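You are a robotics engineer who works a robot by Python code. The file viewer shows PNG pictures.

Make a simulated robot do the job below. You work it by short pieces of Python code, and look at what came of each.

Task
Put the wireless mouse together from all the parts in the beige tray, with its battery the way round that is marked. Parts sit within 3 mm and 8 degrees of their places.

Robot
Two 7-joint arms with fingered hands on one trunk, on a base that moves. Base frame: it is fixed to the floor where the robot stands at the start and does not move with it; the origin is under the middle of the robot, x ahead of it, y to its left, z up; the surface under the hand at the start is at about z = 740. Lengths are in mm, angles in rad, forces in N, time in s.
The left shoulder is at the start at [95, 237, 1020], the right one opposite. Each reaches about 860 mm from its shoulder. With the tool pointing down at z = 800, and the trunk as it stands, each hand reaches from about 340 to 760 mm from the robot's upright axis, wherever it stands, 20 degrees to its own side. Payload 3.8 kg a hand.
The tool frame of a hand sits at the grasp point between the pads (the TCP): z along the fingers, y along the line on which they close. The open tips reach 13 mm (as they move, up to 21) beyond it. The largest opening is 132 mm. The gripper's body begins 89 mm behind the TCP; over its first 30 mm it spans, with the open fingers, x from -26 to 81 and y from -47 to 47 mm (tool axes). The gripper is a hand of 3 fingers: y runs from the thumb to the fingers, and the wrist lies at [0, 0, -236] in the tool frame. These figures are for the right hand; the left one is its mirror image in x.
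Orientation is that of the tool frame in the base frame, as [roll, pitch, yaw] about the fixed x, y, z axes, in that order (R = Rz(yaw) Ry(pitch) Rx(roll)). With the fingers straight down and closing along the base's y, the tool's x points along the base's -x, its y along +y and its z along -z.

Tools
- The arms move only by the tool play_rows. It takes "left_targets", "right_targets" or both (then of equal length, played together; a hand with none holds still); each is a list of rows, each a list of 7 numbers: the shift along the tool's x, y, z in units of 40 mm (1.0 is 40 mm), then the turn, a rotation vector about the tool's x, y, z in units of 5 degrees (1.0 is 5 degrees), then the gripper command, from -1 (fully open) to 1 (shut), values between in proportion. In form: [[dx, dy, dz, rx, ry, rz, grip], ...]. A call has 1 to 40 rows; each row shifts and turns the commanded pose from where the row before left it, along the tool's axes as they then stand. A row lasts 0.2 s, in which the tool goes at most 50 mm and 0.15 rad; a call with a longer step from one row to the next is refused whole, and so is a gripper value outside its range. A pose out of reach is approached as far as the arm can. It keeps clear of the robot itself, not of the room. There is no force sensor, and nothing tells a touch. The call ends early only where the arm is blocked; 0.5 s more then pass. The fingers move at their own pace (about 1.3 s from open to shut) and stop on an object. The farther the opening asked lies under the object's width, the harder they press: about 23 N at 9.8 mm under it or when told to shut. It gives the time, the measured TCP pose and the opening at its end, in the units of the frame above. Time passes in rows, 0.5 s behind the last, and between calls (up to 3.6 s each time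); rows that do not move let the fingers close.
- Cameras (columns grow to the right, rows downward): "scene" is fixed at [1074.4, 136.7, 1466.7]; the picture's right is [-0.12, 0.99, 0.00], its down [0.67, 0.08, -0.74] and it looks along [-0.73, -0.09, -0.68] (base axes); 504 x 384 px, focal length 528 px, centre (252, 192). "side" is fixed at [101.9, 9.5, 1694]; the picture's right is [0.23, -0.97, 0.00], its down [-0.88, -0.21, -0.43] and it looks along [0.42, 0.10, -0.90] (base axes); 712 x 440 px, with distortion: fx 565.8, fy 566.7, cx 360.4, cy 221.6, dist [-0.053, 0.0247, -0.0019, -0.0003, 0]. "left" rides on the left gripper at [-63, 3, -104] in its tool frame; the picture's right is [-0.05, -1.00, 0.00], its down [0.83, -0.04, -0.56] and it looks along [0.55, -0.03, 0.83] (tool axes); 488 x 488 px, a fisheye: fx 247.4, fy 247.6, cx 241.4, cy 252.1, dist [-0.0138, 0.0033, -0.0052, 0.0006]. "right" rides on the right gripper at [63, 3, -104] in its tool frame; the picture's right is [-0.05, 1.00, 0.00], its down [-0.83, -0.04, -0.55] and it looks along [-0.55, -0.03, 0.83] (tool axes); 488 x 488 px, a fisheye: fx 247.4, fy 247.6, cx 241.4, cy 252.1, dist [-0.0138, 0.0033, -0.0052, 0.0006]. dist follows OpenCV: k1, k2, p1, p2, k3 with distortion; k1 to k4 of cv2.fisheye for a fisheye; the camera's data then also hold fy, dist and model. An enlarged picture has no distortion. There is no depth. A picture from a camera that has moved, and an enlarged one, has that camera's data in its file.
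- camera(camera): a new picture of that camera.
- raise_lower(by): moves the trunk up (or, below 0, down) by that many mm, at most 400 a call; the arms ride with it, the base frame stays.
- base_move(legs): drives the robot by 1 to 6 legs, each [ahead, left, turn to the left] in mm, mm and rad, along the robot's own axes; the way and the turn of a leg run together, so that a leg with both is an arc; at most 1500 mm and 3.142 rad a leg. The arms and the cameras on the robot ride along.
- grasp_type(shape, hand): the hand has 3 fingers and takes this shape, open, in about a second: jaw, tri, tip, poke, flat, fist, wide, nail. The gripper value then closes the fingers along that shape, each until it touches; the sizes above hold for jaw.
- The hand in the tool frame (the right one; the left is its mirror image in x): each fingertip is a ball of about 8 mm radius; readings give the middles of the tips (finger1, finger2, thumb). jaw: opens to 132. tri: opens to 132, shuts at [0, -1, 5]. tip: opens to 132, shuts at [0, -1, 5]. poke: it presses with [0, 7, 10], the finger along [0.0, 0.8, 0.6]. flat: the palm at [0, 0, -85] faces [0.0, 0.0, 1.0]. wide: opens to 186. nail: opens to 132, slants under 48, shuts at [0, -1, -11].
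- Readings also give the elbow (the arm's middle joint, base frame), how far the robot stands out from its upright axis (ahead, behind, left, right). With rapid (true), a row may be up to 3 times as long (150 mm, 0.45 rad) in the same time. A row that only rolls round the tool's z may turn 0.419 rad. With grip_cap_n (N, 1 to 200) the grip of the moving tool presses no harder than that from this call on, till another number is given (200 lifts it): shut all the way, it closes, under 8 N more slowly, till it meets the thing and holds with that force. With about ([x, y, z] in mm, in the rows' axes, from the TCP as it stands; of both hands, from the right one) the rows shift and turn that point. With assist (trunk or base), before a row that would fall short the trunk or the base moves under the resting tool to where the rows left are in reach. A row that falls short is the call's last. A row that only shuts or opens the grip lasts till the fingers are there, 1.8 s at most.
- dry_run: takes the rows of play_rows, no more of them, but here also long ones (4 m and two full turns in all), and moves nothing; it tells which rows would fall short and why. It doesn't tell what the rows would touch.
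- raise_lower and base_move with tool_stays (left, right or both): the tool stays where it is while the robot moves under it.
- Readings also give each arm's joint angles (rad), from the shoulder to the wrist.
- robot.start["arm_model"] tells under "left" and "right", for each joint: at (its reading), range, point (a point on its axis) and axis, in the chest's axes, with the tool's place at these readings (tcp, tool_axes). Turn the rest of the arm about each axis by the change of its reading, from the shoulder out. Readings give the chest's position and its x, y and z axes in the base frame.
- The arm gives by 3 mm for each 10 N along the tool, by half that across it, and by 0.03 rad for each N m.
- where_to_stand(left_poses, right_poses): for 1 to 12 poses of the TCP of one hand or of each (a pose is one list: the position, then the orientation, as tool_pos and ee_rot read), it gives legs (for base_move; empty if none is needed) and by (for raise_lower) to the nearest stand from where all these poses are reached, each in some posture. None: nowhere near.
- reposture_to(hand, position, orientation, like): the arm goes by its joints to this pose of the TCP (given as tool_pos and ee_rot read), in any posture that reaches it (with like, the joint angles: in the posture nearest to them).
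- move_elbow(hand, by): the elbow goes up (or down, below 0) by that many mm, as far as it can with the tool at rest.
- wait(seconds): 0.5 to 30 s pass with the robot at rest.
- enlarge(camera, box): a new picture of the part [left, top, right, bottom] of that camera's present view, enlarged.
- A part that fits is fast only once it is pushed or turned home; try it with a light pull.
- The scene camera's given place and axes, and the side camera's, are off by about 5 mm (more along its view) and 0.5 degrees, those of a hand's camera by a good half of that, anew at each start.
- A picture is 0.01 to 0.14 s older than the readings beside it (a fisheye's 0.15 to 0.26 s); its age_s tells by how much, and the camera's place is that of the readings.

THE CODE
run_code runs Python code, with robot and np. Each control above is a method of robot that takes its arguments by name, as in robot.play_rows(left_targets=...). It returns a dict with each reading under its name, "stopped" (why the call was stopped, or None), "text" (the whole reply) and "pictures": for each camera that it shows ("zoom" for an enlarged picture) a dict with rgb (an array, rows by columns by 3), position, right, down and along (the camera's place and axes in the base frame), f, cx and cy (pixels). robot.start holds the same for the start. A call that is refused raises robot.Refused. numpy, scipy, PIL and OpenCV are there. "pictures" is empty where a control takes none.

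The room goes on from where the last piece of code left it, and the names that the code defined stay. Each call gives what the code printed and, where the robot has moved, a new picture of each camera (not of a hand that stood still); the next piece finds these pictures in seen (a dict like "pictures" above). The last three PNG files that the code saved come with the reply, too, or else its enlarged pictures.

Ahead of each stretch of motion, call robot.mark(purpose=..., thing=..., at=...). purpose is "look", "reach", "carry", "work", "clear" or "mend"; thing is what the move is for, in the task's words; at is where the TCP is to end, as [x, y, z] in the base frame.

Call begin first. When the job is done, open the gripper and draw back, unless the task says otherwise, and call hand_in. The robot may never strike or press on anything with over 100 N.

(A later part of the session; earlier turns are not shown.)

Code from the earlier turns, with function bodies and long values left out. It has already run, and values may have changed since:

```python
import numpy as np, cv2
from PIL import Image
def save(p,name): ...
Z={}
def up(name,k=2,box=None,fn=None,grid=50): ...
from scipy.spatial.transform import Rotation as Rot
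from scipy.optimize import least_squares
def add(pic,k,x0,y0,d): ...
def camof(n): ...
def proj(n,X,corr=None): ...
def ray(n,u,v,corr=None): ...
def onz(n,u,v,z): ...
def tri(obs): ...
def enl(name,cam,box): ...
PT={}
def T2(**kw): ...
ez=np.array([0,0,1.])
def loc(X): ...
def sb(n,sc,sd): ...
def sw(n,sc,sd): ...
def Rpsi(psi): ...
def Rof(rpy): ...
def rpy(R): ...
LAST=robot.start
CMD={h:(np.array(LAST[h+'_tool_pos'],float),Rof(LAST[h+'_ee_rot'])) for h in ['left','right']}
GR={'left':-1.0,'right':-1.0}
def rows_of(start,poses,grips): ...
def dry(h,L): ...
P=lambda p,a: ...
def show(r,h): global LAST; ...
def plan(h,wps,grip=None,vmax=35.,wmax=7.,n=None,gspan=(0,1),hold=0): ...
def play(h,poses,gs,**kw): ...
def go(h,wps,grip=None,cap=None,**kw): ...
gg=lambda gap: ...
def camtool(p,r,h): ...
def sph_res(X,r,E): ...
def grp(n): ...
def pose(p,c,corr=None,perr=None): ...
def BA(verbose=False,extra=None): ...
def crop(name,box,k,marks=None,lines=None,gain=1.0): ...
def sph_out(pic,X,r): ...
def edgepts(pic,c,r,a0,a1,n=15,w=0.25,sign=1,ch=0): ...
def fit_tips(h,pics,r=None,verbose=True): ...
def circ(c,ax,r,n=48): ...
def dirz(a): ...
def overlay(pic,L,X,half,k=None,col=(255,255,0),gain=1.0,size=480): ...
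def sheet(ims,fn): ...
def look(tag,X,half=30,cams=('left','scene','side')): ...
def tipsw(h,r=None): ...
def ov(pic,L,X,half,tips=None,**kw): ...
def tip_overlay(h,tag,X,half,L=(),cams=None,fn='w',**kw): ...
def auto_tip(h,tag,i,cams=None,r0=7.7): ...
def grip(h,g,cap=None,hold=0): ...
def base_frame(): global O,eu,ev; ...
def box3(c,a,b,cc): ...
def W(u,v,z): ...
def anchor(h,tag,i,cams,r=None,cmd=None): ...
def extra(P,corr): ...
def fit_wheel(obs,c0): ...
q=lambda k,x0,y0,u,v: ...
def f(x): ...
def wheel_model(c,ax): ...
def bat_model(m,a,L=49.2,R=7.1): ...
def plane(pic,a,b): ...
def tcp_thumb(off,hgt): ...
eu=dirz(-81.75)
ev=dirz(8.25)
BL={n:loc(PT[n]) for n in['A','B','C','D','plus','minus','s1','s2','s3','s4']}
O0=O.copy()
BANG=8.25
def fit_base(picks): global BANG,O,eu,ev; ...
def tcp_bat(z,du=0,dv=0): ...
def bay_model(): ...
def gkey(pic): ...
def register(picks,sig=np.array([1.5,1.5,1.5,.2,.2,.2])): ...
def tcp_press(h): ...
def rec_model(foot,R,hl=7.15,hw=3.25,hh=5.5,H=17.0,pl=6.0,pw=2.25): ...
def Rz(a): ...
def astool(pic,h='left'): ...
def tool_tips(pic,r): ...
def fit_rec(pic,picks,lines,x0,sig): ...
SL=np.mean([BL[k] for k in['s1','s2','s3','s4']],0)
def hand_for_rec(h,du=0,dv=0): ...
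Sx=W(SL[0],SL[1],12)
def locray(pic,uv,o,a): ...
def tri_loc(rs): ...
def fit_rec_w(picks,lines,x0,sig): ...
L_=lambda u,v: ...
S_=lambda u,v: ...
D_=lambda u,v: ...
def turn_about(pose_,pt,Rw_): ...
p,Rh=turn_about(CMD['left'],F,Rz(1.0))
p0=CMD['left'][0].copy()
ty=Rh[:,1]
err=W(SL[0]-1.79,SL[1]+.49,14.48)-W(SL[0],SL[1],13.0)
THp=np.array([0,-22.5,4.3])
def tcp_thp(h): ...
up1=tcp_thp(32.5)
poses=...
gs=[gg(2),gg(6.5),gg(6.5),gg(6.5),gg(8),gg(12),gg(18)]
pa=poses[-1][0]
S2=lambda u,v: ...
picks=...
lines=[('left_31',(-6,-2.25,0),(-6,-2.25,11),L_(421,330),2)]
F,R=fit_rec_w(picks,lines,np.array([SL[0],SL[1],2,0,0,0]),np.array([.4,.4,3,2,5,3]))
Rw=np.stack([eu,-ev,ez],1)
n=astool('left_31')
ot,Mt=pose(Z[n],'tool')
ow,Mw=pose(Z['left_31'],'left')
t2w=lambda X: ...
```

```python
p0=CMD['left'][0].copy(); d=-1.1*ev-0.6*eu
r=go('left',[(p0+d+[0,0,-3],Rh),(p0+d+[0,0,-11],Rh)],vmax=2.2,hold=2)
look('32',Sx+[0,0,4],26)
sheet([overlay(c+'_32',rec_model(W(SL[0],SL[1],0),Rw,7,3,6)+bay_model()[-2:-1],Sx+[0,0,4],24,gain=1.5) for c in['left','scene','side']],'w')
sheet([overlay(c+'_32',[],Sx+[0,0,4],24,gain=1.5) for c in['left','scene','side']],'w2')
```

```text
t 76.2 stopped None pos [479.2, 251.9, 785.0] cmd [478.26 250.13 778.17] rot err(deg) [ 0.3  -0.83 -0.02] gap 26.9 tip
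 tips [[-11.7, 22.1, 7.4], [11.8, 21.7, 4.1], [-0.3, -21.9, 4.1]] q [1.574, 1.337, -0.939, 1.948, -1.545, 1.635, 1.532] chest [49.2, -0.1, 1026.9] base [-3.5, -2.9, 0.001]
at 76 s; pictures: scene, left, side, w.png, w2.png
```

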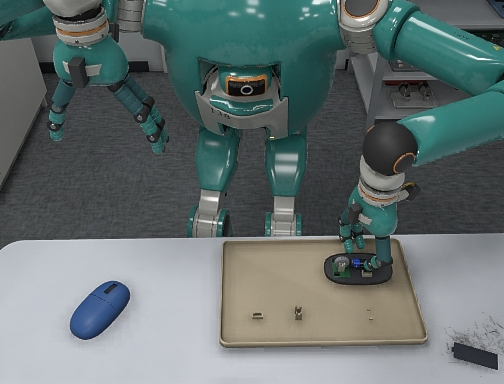

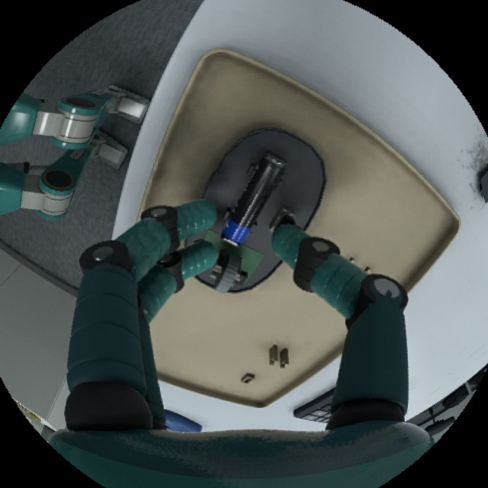

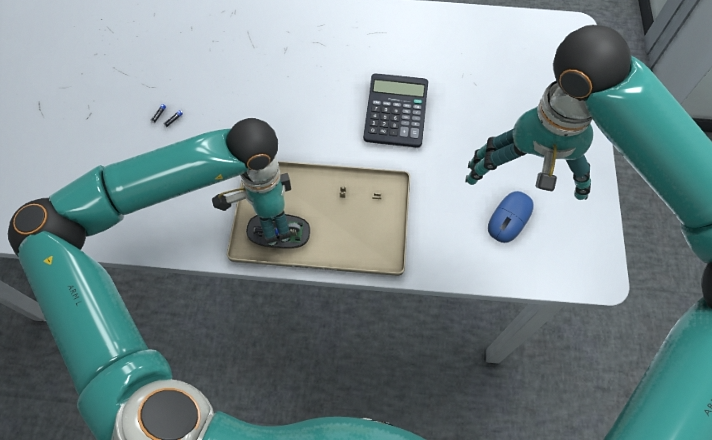

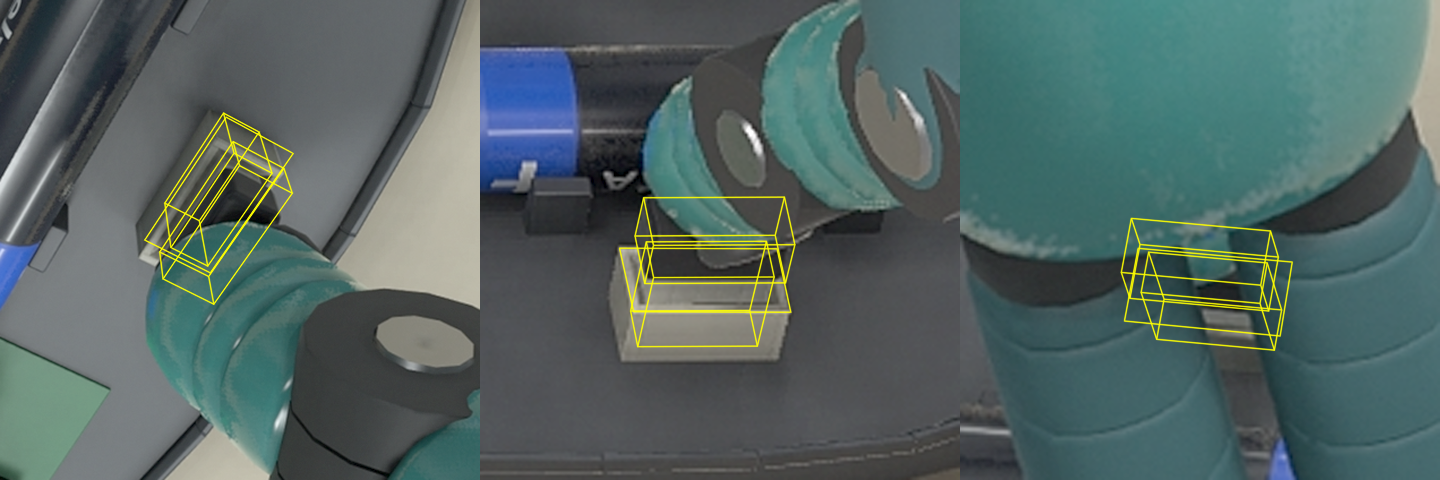

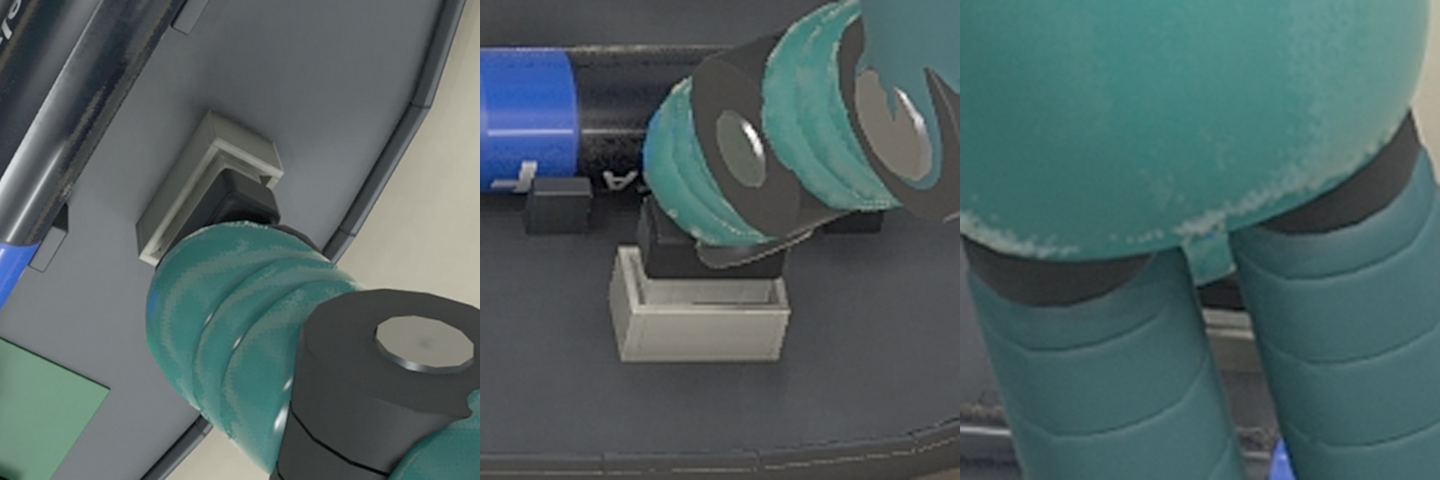

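```python
for n in['T','F','SL','SR','w1','w2','w3','w4']: print(n,PT[n])
SO=np.mean([PT[n] for n in['w1','w2','w3','w4']],0); SO[2]=740.1
fw=(PT['w3']+PT['w4'])/2-PT['T']; SA=np.degrees(np.arctan2(fw[1],fw[0])); print(SA,np.degrees(np.arctan2(*(PT['F']-PT['T'])[1::-1])),np.degrees(np.arctan2(*(PT['SL']-PT['SR'])[1::-1]))+90)
SA=157.0
Ms=np.stack([dirz(SA),dirz(SA+90),ez],1)
SHL={n:Ms.T@(PT[n]-SO) for n in['T','F','SL','SR','w1','w2','w3','w4']}
for n in SHL: print(n,SHL[n])
def blue_contour(pic):
    im=Z[pic]['rgb'].astype(float); m=((im[...,2]-im[...,0])/(im[...,2]+im[...,0]+10)>0.2)|(im.sum(2)<150)
    m=cv2.morphologyEx(m.astype(np.uint8),cv2.MORPH_CLOSE,np.ones((5,5)))
    cs,_=cv2.findContours(m,cv2.RETR_EXTERNAL,cv2.CHAIN_APPROX_NONE); c=proj(pic,PT['T'])
    c=[k for k in cs if cv2.pointPolygonTest(k,(float(c[0]),float(c[1])),False)>0][0][:,0,:]+0.5; return c
import matplotlib; matplotlib.use('Agg')
import matplotlib.pyplot as plt
fig,ax=plt.subplots(figsize=(12,7))
for pic in['right_shell','side_shell','scene_shell']:
    c=blue_contour(pic); P3=np.array([Ms.T@(onz(pic,u,v,741.1)-SO) for u,v in c[::3]]); ax.plot(P3[:,0],P3[:,1],label=pic)
    print(pic,P3.min(0),P3.max(0))
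rim=np.array([BL['r%d'%k] for k in range(-4,6)]); ax.plot(rim[:,0],rim[:,1]-.25,'ko-'); ax.axis('equal'); ax.grid(); ax.legend(); plt.savefig('a.png',dpi=90)
```

```text
T [ 606.63 -165.08  765.95]
F [ 560.61 -145.61  746.95]
SL [ 618.32 -137.77  751.94]
SR [ 595.52 -192.92  750.48]
w1 [ 597.89 -156.6   765.53]
w2 [ 594.51 -164.83  765.44]
w3 [ 570.92 -154.79  760.29]
w4 [ 574.36 -146.79  760.17]
157.20279687065803 157.0651879809764 157.53559441092648
T [-24.09  -0.09  25.85]
F [25.88 -0.04  6.85]
SL [-24.18 -29.8   11.84]
SR [-24.74  29.88  10.38]
w1 [-12.73  -4.49  25.43]
w2 [-12.84   4.41  25.34]
w3 [12.8   4.39 20.19]
w4 [12.77 -4.32 20.07]
Traceback (most recent call last):
  File "code77", line 14, in <module>
    import matplotlib; matplotlib.use('Agg')
    ^^^^^^^^^^^^^^^^^
ModuleNotFoundError: No module named 'matplotlib'
at 76 s; pictures: none, as the robot has not moved
```

```python
im=np.full((700,1200,3),255,np.uint8); S=8; tp=lambda P: np.stack([(P[:,0]+105)*S,350-P[:,1]*S],1).astype(np.int32)
for x in range(-100,45,10): cv2.line(im,((x+105)*S,0),((x+105)*S,700),(220,220,220),1); cv2.putText(im,str(x),((x+105)*S,12),0,.4,(0,0,0))
for y in range(-40,45,10): cv2.line(im,(0,350-y*S),(1200,350-y*S),(220,220,220),1)
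for pic,col in[('right_shell',(255,0,0)),('side_shell',(0,160,0)),('scene_shell',(0,0,255))]:
    c=blue_contour(pic); P3=np.array([Ms.T@(onz(pic,u,v,741.1)-SO) for u,v in c[::3]]); cv2.polylines(im,[tp(P3)],True,col,1,cv2.LINE_AA)
    print(pic,P3.min(0),P3.max(0))
# front half of the base's rim from the start pictures
fr=[onz('left_base',u/2,v/2,O0[2]+1.8) for u,v in[(230,381),(337,355),(443,341),(551,332),(660,336),(752,366),(798,425),(805,492),(794,555),(777,618),(743,685),(676,743),(583,784),(484,807),(393,818),(299,824),(204,820)]]
M0=np.stack([dirz(8.25-90),dirz(8.25),ez],1); fr=np.array([M0.T@(p-O0) for p in fr]); print(fr[:,:2].round(1).tolist())
for p in tp(np.concatenate([fr,np.array([BL['r%d'%k] for k in range(-4,6)])])-[0,.25,0]): cv2.circle(im,tuple(map(int,p)),3,(0,0,0),-1)
Image.fromarray(im).save('a.png')
```

```text
right_shell [-89.93 -31.3    1.  ] [26.64 30.25  1.  ]
side_shell [-90.17 -30.31   1.  ] [27.09 29.82  1.  ]
scene_shell [-87.12 -32.5    1.  ] [28.89 37.57  1.  ]
[[-61.0, 31.2], [-45.5, 32.9], [-30.1, 33.2], [-14.5, 32.8], [1.5, 30.8], [15.8, 25.8], [24.4, 17.6], [27.6, 8.7], [28.1, 0.1], [27.6, -8.6], [24.4, -18.0], [15.4, -25.9], [1.2, -30.9], [-14.7, -33.1], [-29.8, -33.4], [-45.6, -32.9], [-61.6, -30.8]]
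at 76 s; pictures: a.png
```

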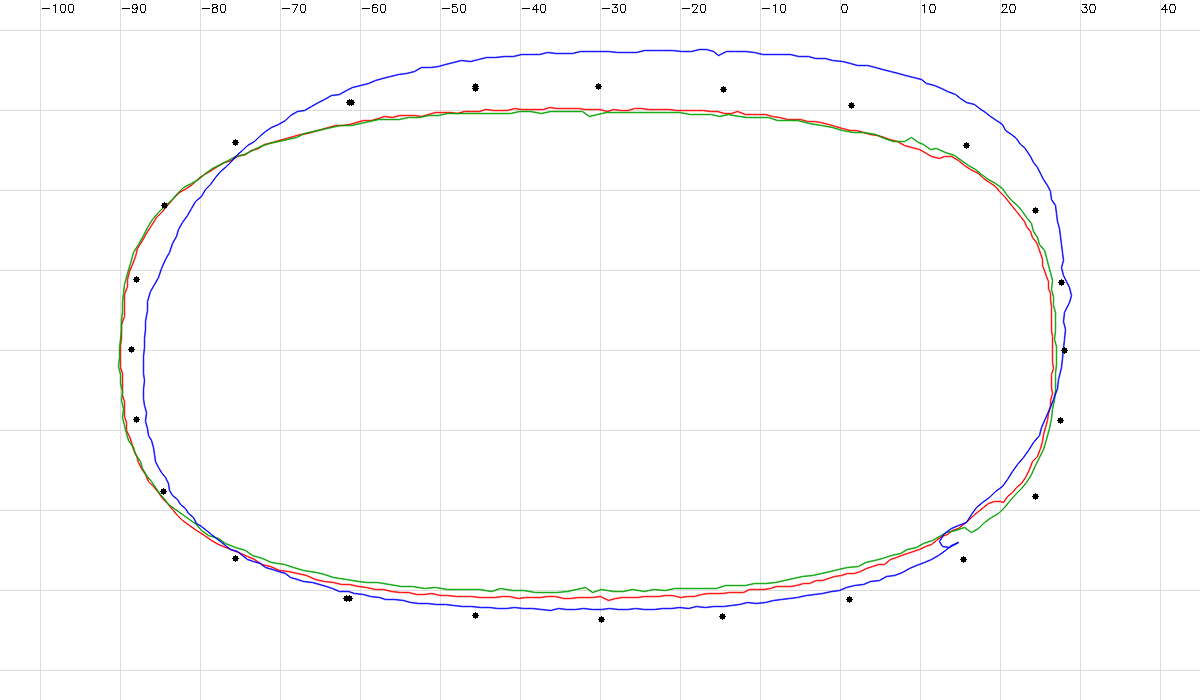

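```python
SC=SO+Ms@np.array([-30,0,0]); print(SC)
Rs=Rpsi(SA-90); gp=SC+[0,0,15.6]-Rs@np.array([0,-0.4,0])
Rt=Rpsi(BANG+180); seat=W(-30.1,0.25,15.6)
park=(np.array([470,450,880.]),Rpsi(187))
Rl=[(gp+[0,0,60],Rs),(gp,Rs),(gp+[0,0,60],Rs),((gp+seat)/2+[0,0,70],Rpsi(127)),(seat+[0,0,50],Rt),(seat,Rt),(seat+[0,0,30],Rt),(seat+[30,-150,130],Rt)]
Ll=[(CMD['left'][0]+[0,0,40],Rh),park]+[park]*6
r=robot.dry_run(left_targets=rows_of(CMD['left'],Ll,[0]*8),right_targets=rows_of(CMD['right'],Rl,[0]*8)); print(r['text'])
print(LAST['right_tool_pos'],LAST['right_ee_rot'],CMD['right'][0],LAST['right_joint angles'])
```

```text
[ 612.04 -167.47  740.1 ]
every row is in reach
left fingertips at the last pose, as now bent (base frame): [[446.0, 460.0, 875.0], [449.0, 436.0, 876.0], [491.0, 454.0, 877.0]]
right fingertips at the last pose, as now bent (base frame): [[441.0, 78.0, 893.0], [438.0, 102.0, 893.0], [587.0, 110.0, 894.0]]
[518.9, -129.5, 1027.8] [-3.141, 0.0, 3.138] [ 518.7 -130.1 1026.9] [2.258, 0.995, -1.011, 1.522, 1.836, -2.009, -0.435]
at 76 s; pictures: scene, side
```

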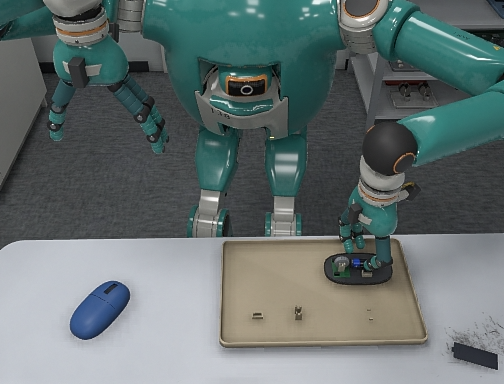

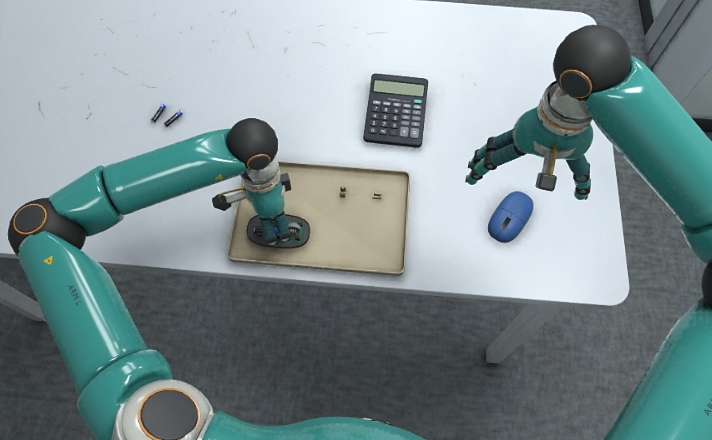

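```python
def play2(L,gl,R_,gr,**kw):
    n=max(len(L),len(R_)); L=L+[L[-1]]*(n-len(L)); gl=gl+[gl[-1]]*(n-len(gl)); R_=R_+[R_[-1]]*(n-len(R_)); gr=gr+[gr[-1]]*(n-len(gr))
    r=robot.play_rows(left_targets=rows_of(CMD['left'],L,gl),right_targets=rows_of(CMD['right'],R_,gr),**kw)
    CMD['left']=L[-1]; GR['left']=gl[-1]; CMD['right']=R_[-1]; GR['right']=gr[-1]; show(r,'left'); show(r,'right'); return r
p0=CMD['left'][0].copy()
L,gl=plan('left',[(p0+[0,0,26],Rh),(p0+[0,18,56],Rh),(park[0],Rpsi(195))],grip=-1,vmax=22,gspan=(.4,.9))
R_,gr=plan('right',[(gp+[-14,6,95],Rpsi(71)),(gp+[0,0,35],Rs),(gp,Rs)],grip=gg(78),vmax=28,gspan=(.05,.55),hold=3)
print(len(L),len(R_))
robot.mark(purpose='reach',thing='top shell',at=gp.tolist())
r=play2(L,gl,R_,gr)
look('33',SC+[0,0,12],62,cams=('right','scene','side'))
tip_overlay('right','33',SC+[0,0,12],60,L=[np.array([PT[n] for n in['w1','w2','w3','w4','w1']]),np.array([PT['T'],PT['F']])],gain=1.2)
enl('scene_33b','scene',[316,237,400,301]); up('scene_33b',3,[20,80,480,330],grid=20)
enl('side_33b','side',[220,195,339,268]); up('side_33b',2,[120,80,600,360])
```

```text
16 18
t 79.9 stopped None pos [469.3, 451.9, 880.4] cmd [470. 450. 880.] rot err(deg) [-0.19  0.04 -0.11] gap 132.1 tip
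 tips [[-12.0, 73.8, 5.7], [11.4, 73.9, 5.0], [0.1, -74.6, 4.4]] q [1.477, 1.824, -0.824, 1.754, -1.326, 1.613, 0.654] chest [50.7, -0.2, 1027.6] base [-3.5, -2.9, 0.001]
t 79.9 stopped None pos [611.5, -166.1, 754.6] cmd [ 612.19 -167.11  755.7 ] rot err(deg) [-0.09  0.16  0.05] gap 77.3 jaw
 tips [[11.8, 46.2, 4.7], [-12.3, 46.0, 5.2], [0.0, -48.2, 4.7]] q [1.934, 0.941, -1.377, 1.354, 1.6, -1.45, -0.326] chest [50.7, -0.2, 1027.6] base [-3.5, -2.9, 0.001]
scene_33b 6.00 times; (384, 504, 3)
side_33b 5.96 times; (443, 712, 3)
at 80 s; pictures: scene, right, left, side, w.png, scene_33b_up.png, side_33b_up.png
```

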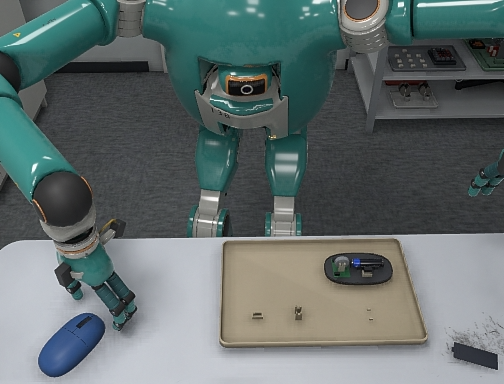

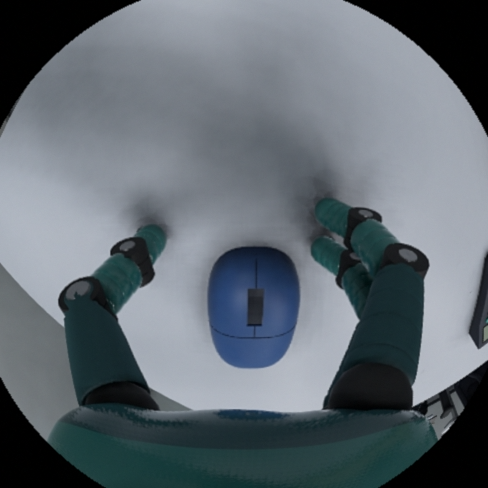

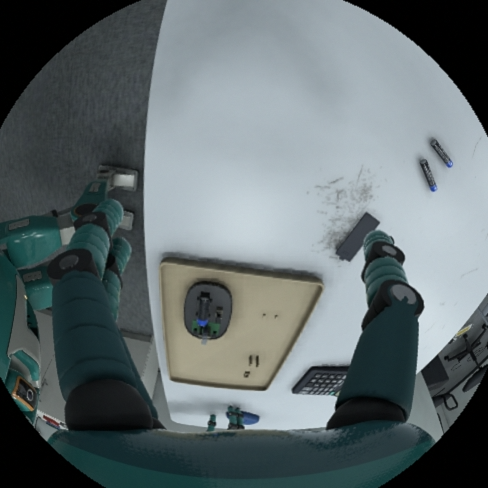

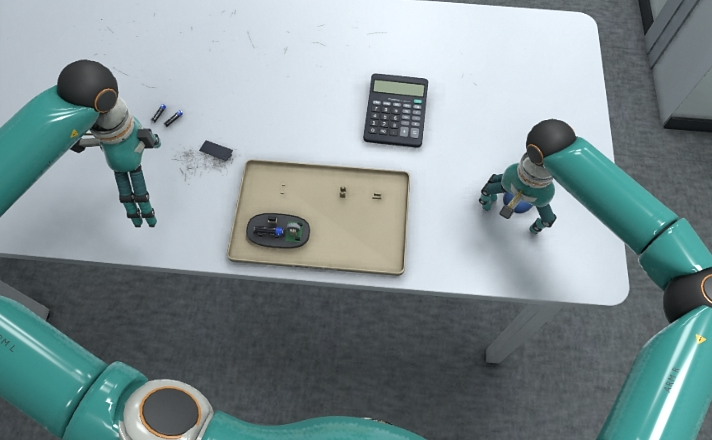

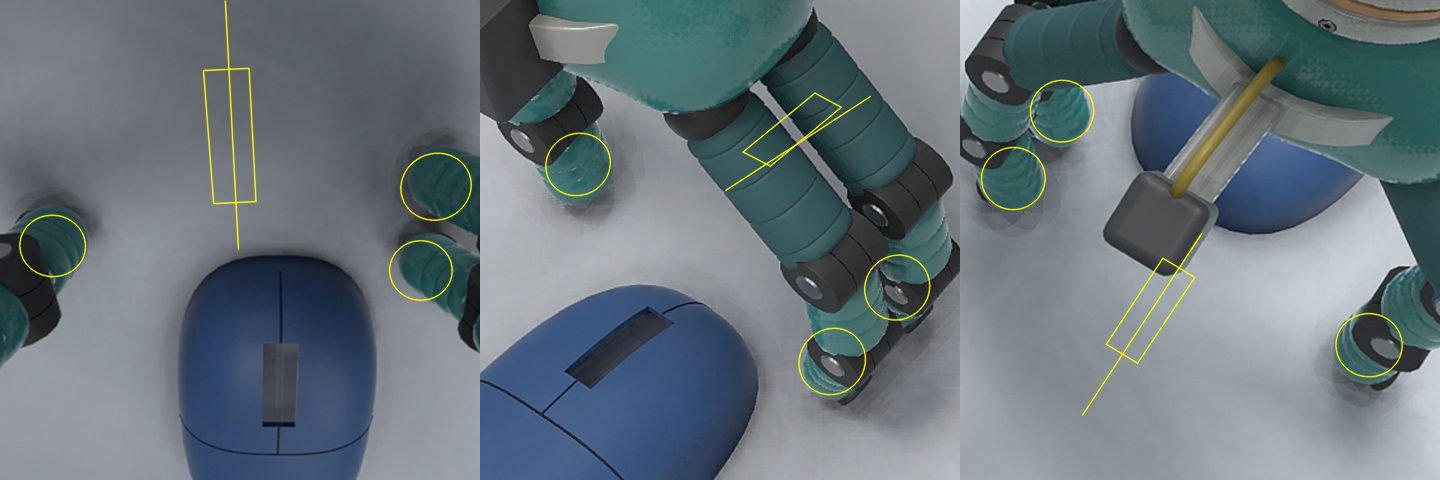

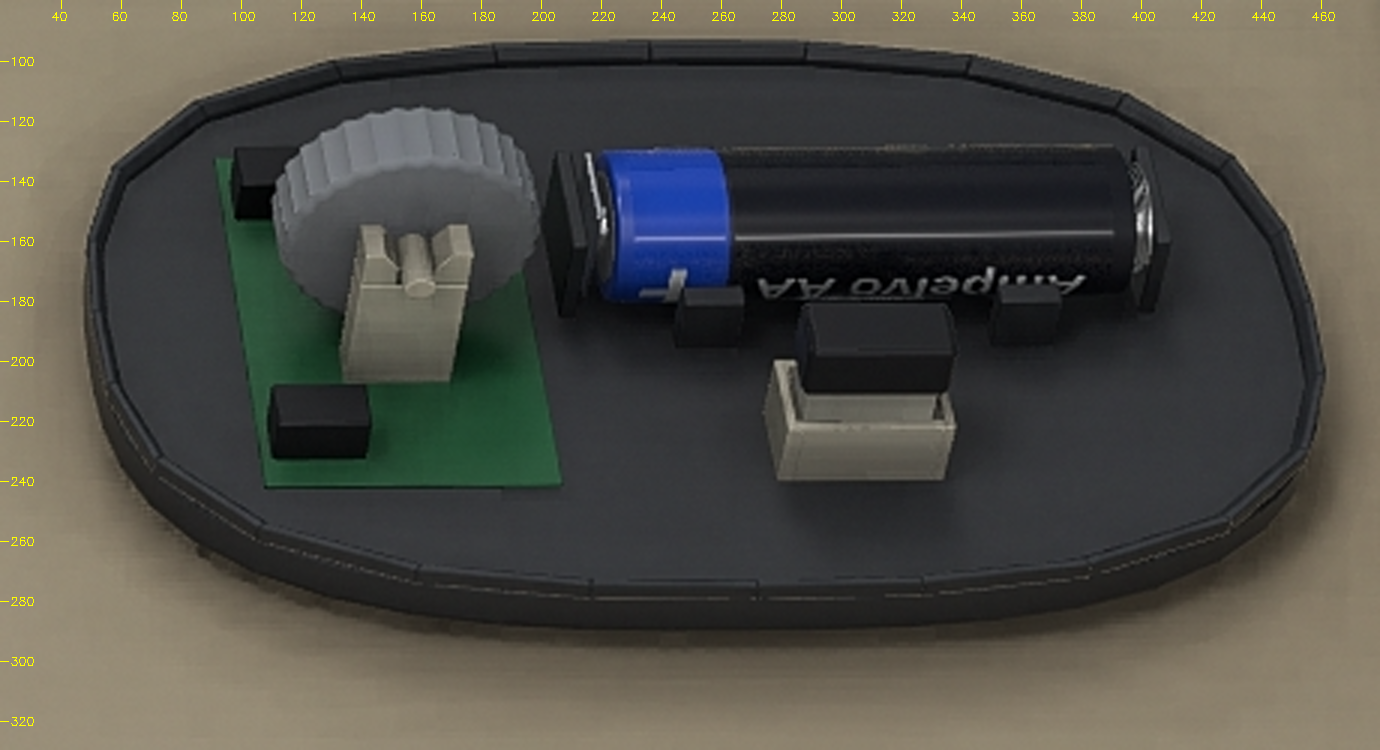

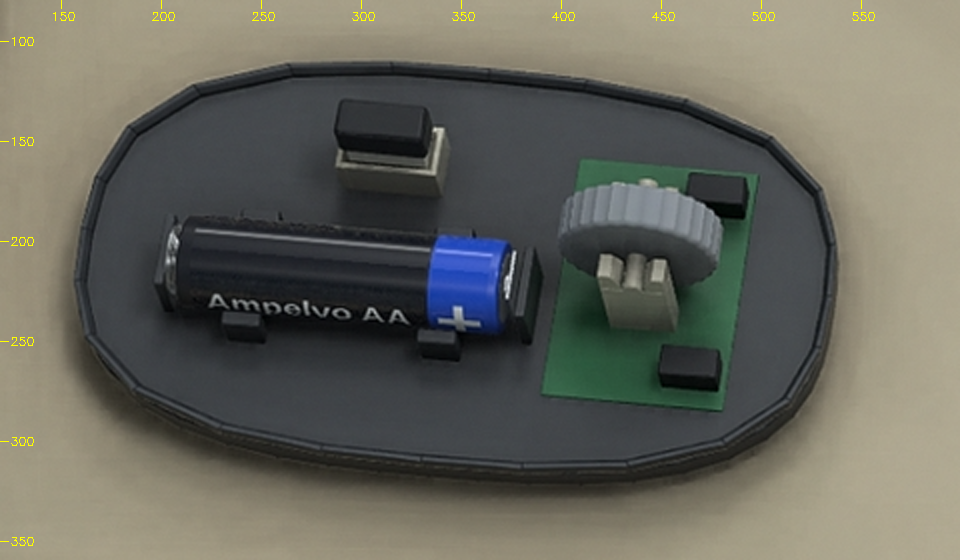

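```python
fit_base([('scene_33b',3,20,80,dict(A=(561,484),B=(265,487),C=(216,158),s1=(956,427),s2=(788,428),s3=(775,360))),('side_33b',2,120,80,dict(A=(581,159),B=(759,174),C=(722,411),D=(542,395)))])
sheet([overlay(c+'_33b',rec_model(W(SL[0],SL[1],0.5),np.stack([eu,-ev,ez],1),7,3,6)+bat_model(W(-70.1,-5.9,7.1),eu,49.7,7.0)+wheel_model(W(-.15,.25,16.5),ev),W(-33,0,8),52,gain=1.5,size=700) for c in['scene','side']],'w')
enl('scene_34','scene',[30,305,114,369]); up('scene_34',2)
enl('right_34','right',[190,235,320,375]); up('right_34',2)
```

```text
base [486.33 219.36 752.25] 7.393894665983229 moved [-0.37  5.74  0.  ] res 0.77
scene_34 6.00 times; (384, 504, 3)
right_34 3.09 times; (488, 488, 3)
at 80 s; pictures: w.png, scene_34_up.png, right_34_up.png
```

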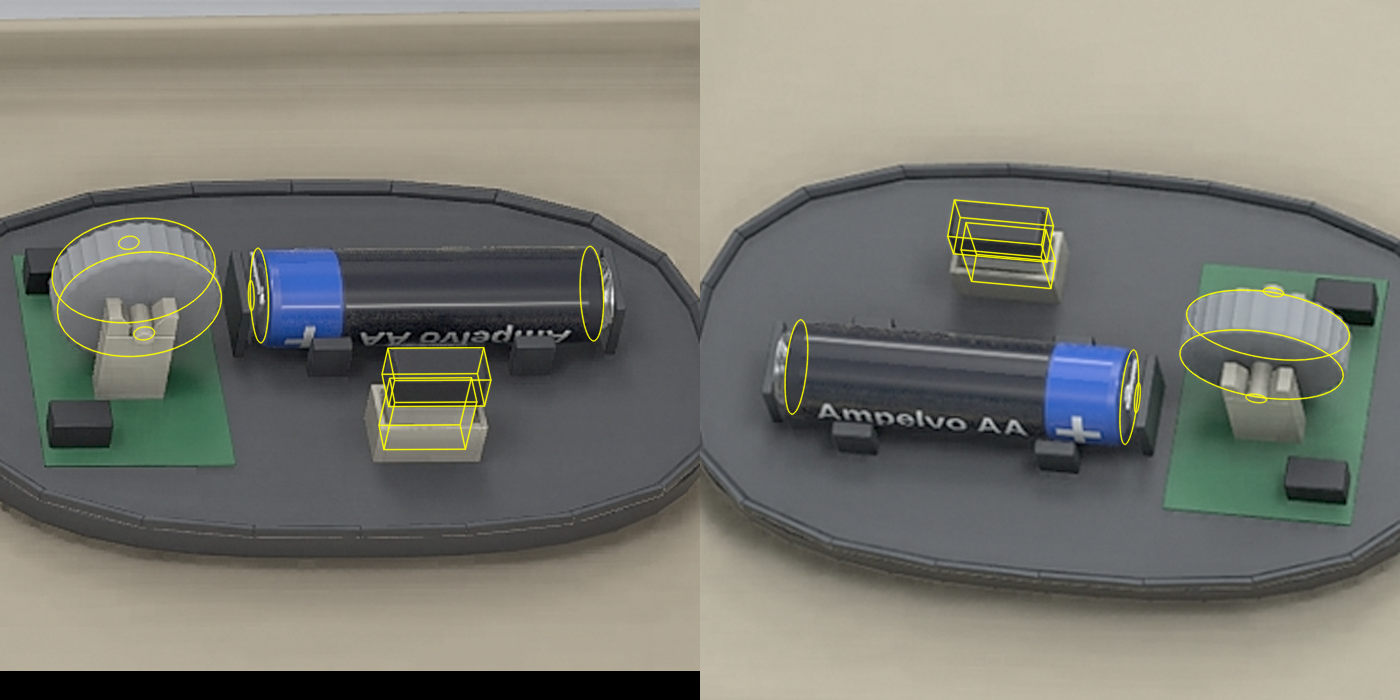

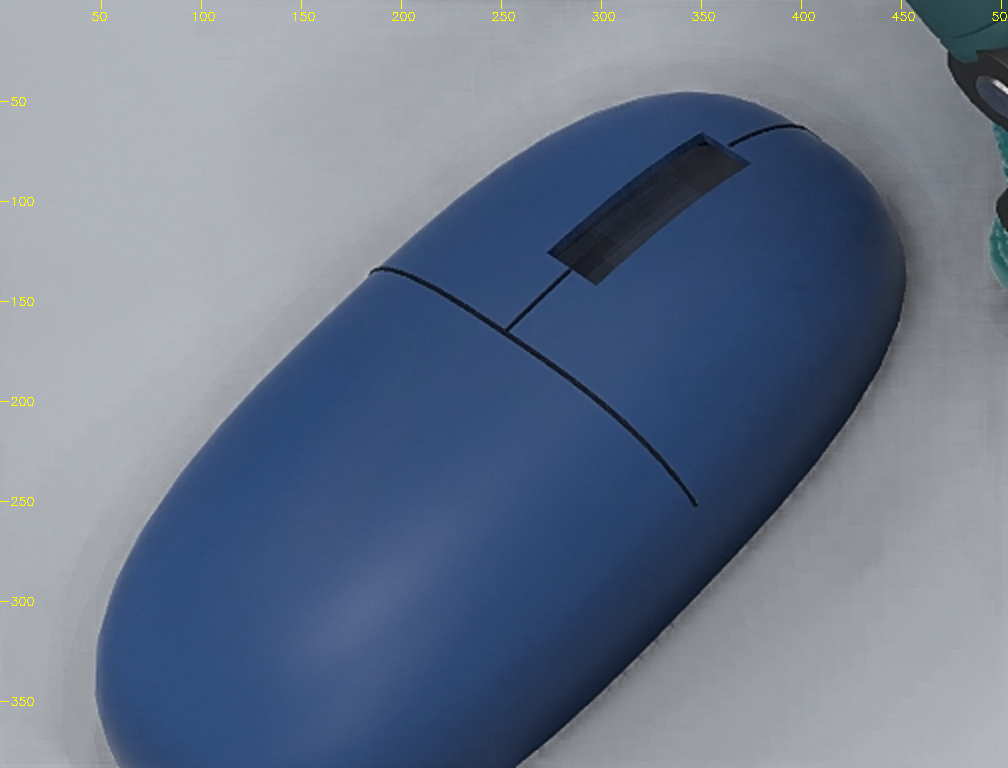

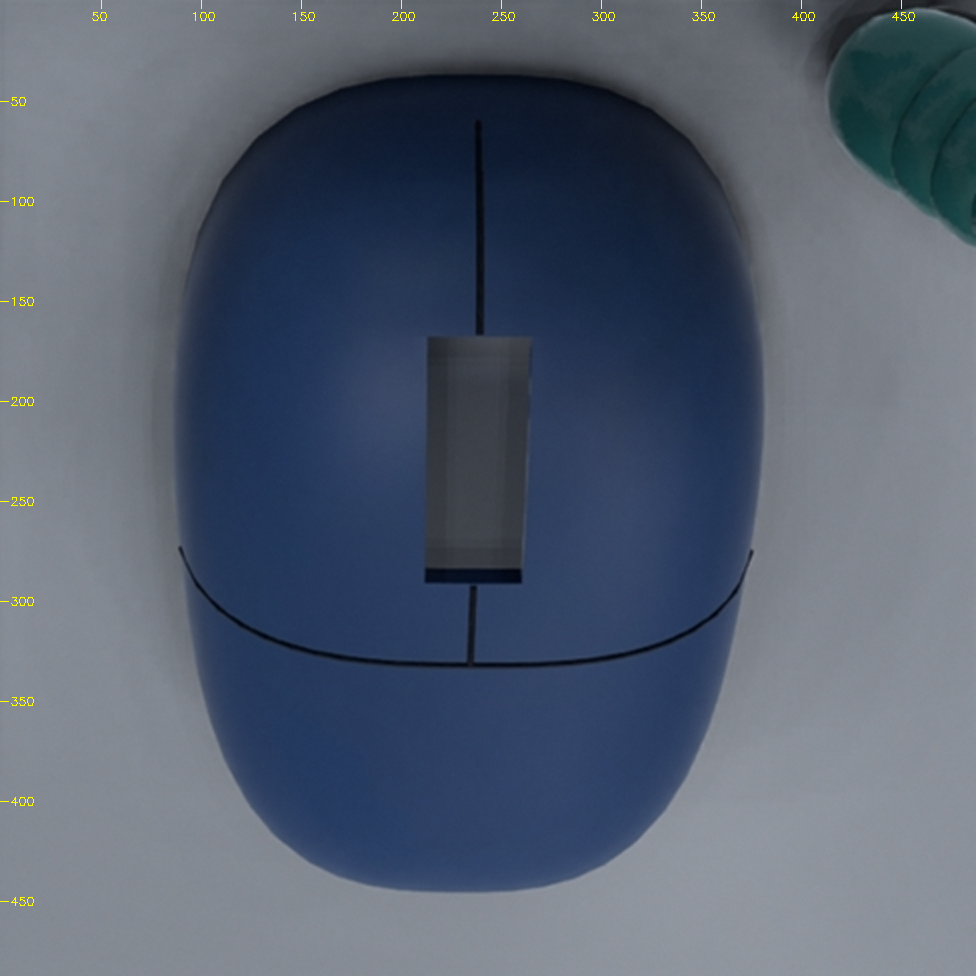

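```python
SHL={'T':np.array([-24.1,0,25.85]),'F':np.array([25.9,0,6.85]),'SL':np.array([-24.2,-29.8,11.6]),'SR':np.array([-24.2,29.8,11.6]),'w1':np.array([-12.8,-4.42,25.4]),'w2':np.array([-12.8,4.42,25.4]),'w3':np.array([12.8,4.38,20.13]),'w4':np.array([12.8,-4.38,20.13])}
def fit_shell(picks,p0,a0,sig):
    def PP(x): return x[:3],Rot.from_euler('xyz',x[3:],degrees=True).as_matrix()
    x0=np.array([*p0,0,0,a0])
    def f(x):
        p,R=PP(x); return np.concatenate([(proj(pic,p+R@SHL[n])-q(k,a,b,*uv))/.7 for pic,k,a,b,d in picks for n,uv in d.items()]+[(x-x0)/sig])
    s=least_squares(f,x0); print('shell',s.x,'sd',np.sqrt(np.diag(np.linalg.inv(s.jac.T@s.jac))),'res',np.abs(s.fun[:-6]).max().round(1)); return PP(s.x)
flat=np.array([200,200,.01,.01,.01,50])
pS1,RS1=fit_shell([('scene_34',2,0,0,dict(T=(505,332),SL=(697,505),w1=(596,285),w2=(547,253),w3=(703,133),w4=(750,163)))],SO+[60,-30,0],SA,flat)
pS2,RS2=fit_shell([('right_34',2,0,0,dict(T=(471,664),F=(478,121),SL=(752,550),SR=(180,547),w1=(522,583),w2=(425,583),w3=(428,337),w4=(532,338)))],SO+[60,-30,0],SA,np.array([200,200,3,.01,.01,50]))
print(pS1-SO)
for i in range(3):
    X,e=auto_tip('right','33',i,r0=8 if i==2 else 7.6,cams=['scene','side']); print(i,e,X-tipsw('right')[i])
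```

```text
shell [ 651.29 -176.58  740.1    -0.      0.    154.41] sd [0.08 0.09 0.01 0.01 0.01 0.22] res 0.9
shell [ 648.73 -173.91  744.32   -0.     -0.    154.2 ] sd [0.22 0.1  0.23 0.01 0.01 0.12] res 1.6
[ 66.87 -20.83  -0.  ]
0 0.13822809747375908 [-1.54  0.56  0.7 ]
1 0.07924434944861991 [-0.28  0.39 -2.15]
2 0.11506254972152208 [ 0.35 -0.11 -2.54]
at 80 s; pictures: none, as the robot has not moved
```

```python
SA=154.4; Ms=np.stack([dirz(SA),dirz(SA+90),ez],1); SO=pS1.copy(); SC=SO+Ms@np.array([-30,0,0])
Rs=Rpsi(SA-90); gp=SC+[0,0,16.8]-Rs@np.array([0,-0.6,0])+[0.5,-0.5,0]
p0=CMD['right'][0].copy(); print(Ms.T@(p0-SO),gp)
mid=gp+Ms@np.array([50,0,2])
robot.mark(purpose='reach',thing='top shell',at=gp.tolist())
poses,gs=plan('right',[(mid,Rs),(gp,Rs)],vmax=14,hold=3)
print(robot.dry_run(right_targets=rows_of(CMD['right'],poses,gs))['text'])
r=play('right',poses,gs)
look('35',SC+[0,0,12],62,cams=('right','scene','side'))
def shell_model(p,R):
    t=np.linspace(0,2*np.pi,80); e=2/2.8
    out=np.stack([-30+56.3*np.sign(np.cos(t))*abs(np.cos(t))**e,31*np.sign(np.sin(t))*abs(np.sin(t))**e,0*t],1)
    return [p+np.array([SHL[n] for n in['w1','w2','w3','w4','w1']])@R.T,p+out@R.T]+[p+(SHL[n]+np.array([[-1,0,0],[1,0,0],[0,0,0],[0,1,0],[0,-1,0]]))@R.T for n in['T','F','SL','SR']]
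tip_overlay('right','35',SC+[0,0,12],60,L=shell_model(SO,Ms),gain=1.2)
up('right_35',2)
```

```text
[39.36  8.35 15.6 ] [ 679.11 -189.5   756.9 ]
every row is in reach
right fingertips at the last pose, as now bent (base frame): [[688.0, -141.0, 752.0], [710.0, -152.0, 752.0], [659.0, -231.0, 753.0]]
t 82.2 stopped None pos [677.1, -186.2, 756.4] cmd [ 679.11 -189.5   756.9 ] rot err(deg) [-0.08  0.17  0.13] gap 77.3 jaw
 tips [[11.8, 46.2, 4.7], [-12.3, 46.0, 5.2], [0.0, -48.2, 4.7]] q [1.957, 0.778, -1.353, 0.897, 1.604, -1.485, -0.576] chest [50.7, -0.1, 1027.6] base [-3.5, -2.9, 0.001]
at 82 s; pictures: scene, right, side, w.png, right_35_up.png
```

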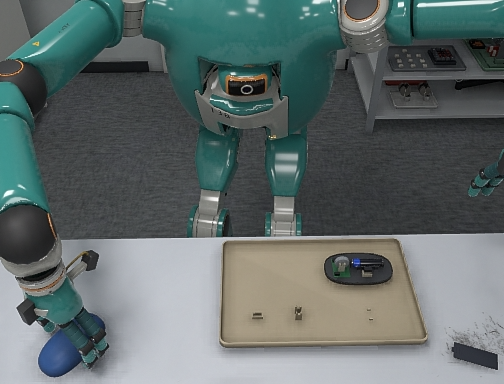

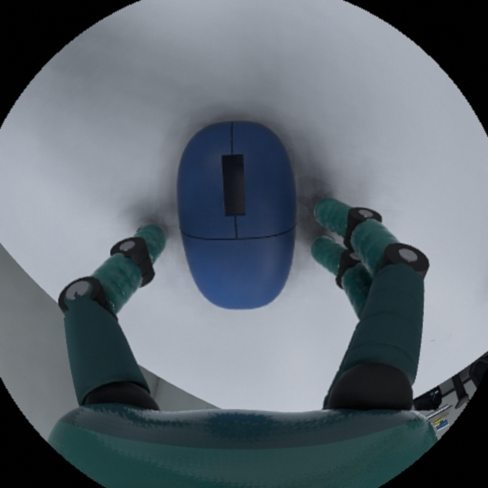

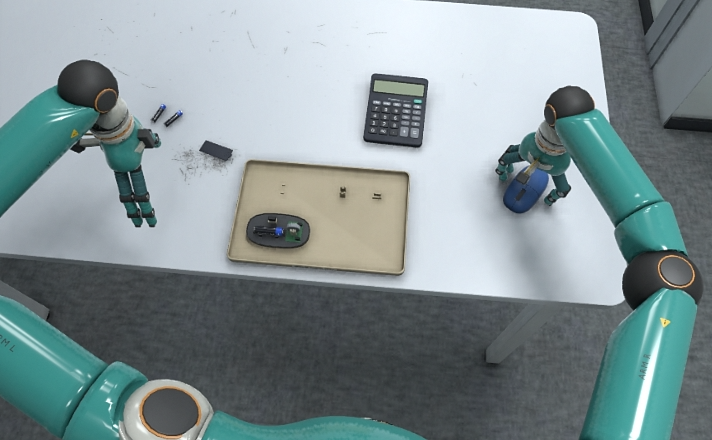

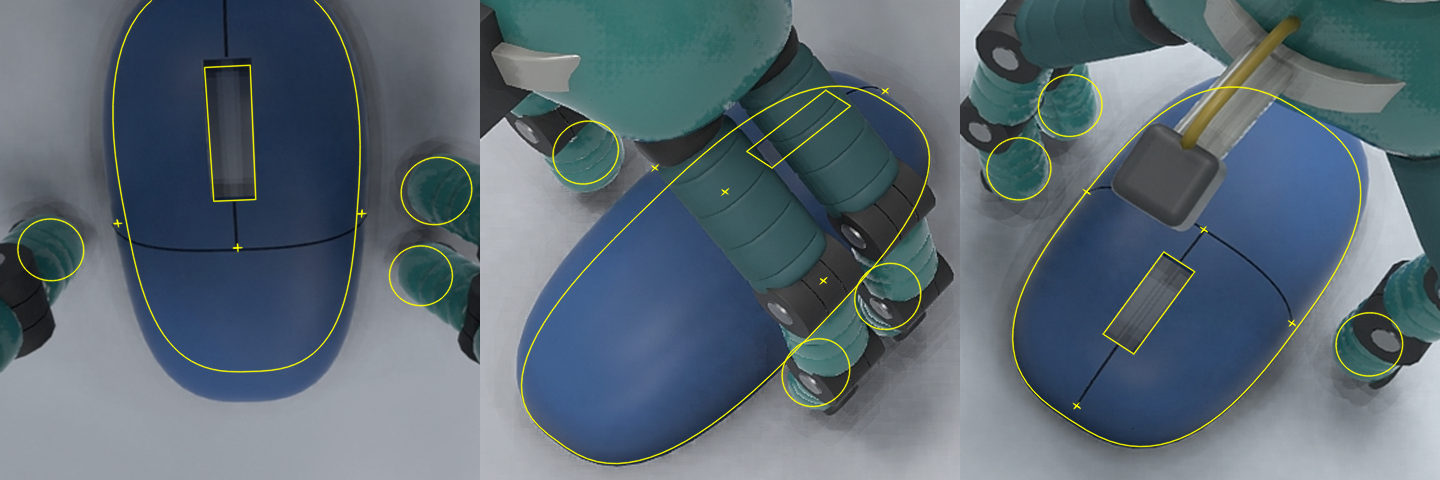

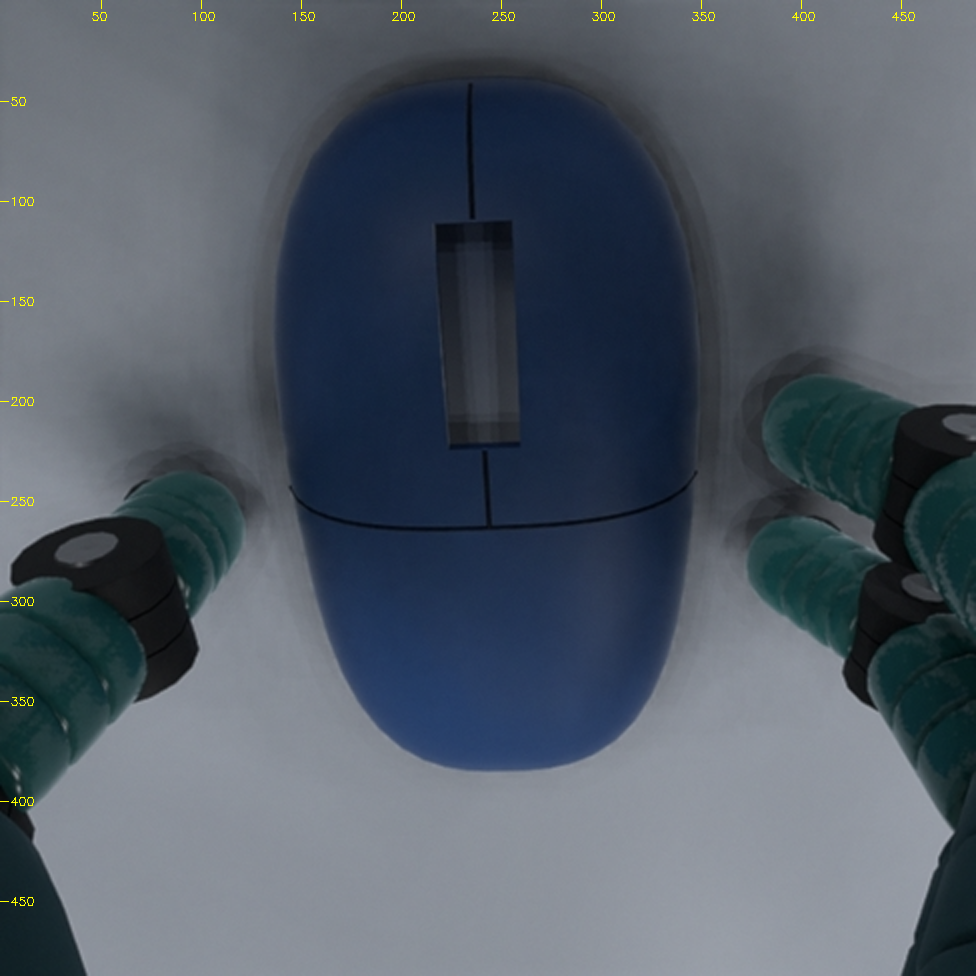

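```python
r=grip('right',1.0,cap=10,hold=2)
robot.mark(purpose='carry',thing='top shell',at=W(-30.1,0.25,16).tolist())
p0=CMD['right'][0].copy()
r=go('right',[(p0+[0,0,30],Rs)],vmax=9,hold=1)
look('36',SC+[0,0,42],62,cams=('right','scene','side'))
tip_overlay('right','36',SC+[0,0,42],60,L=shell_model(SO+[0,0,30],Ms),gain=1.2)
up('right_36',2)
```

```text
t 84.0 stopped None pos [677.1, -186.2, 756.4] cmd [ 679.11 -189.5   756.9 ] rot err(deg) [-0.11  0.12  0.07] gap 53.3 jaw
 tips [[12.3, 34.0, 6.3], [-12.2, 34.7, 4.0], [-0.2, -36.2, 3.9]] q [1.957, 0.778, -1.353, 0.897, 1.604, -1.485, -0.576] chest [50.7, -0.1, 1027.6] base [-3.5, -2.9, 0.001]
t 85.7 stopped None pos [679.0, -187.0, 786.2] cmd [ 679.11 -189.5   786.9 ] rot err(deg) [-0.16  0.27  0.07] gap 53.5 jaw
 tips [[12.3, 34.0, 6.3], [-12.2, 34.7, 4.0], [-0.2, -36.2, 3.9]] q [1.997, 0.792, -1.333, 0.902, 1.609, -1.539, -0.574] chest [50.7, -0.1, 1027.6] base [-3.5, -2.9, 0.001]
at 86 s; pictures: scene, right, side, w.png, right_36_up.png
```

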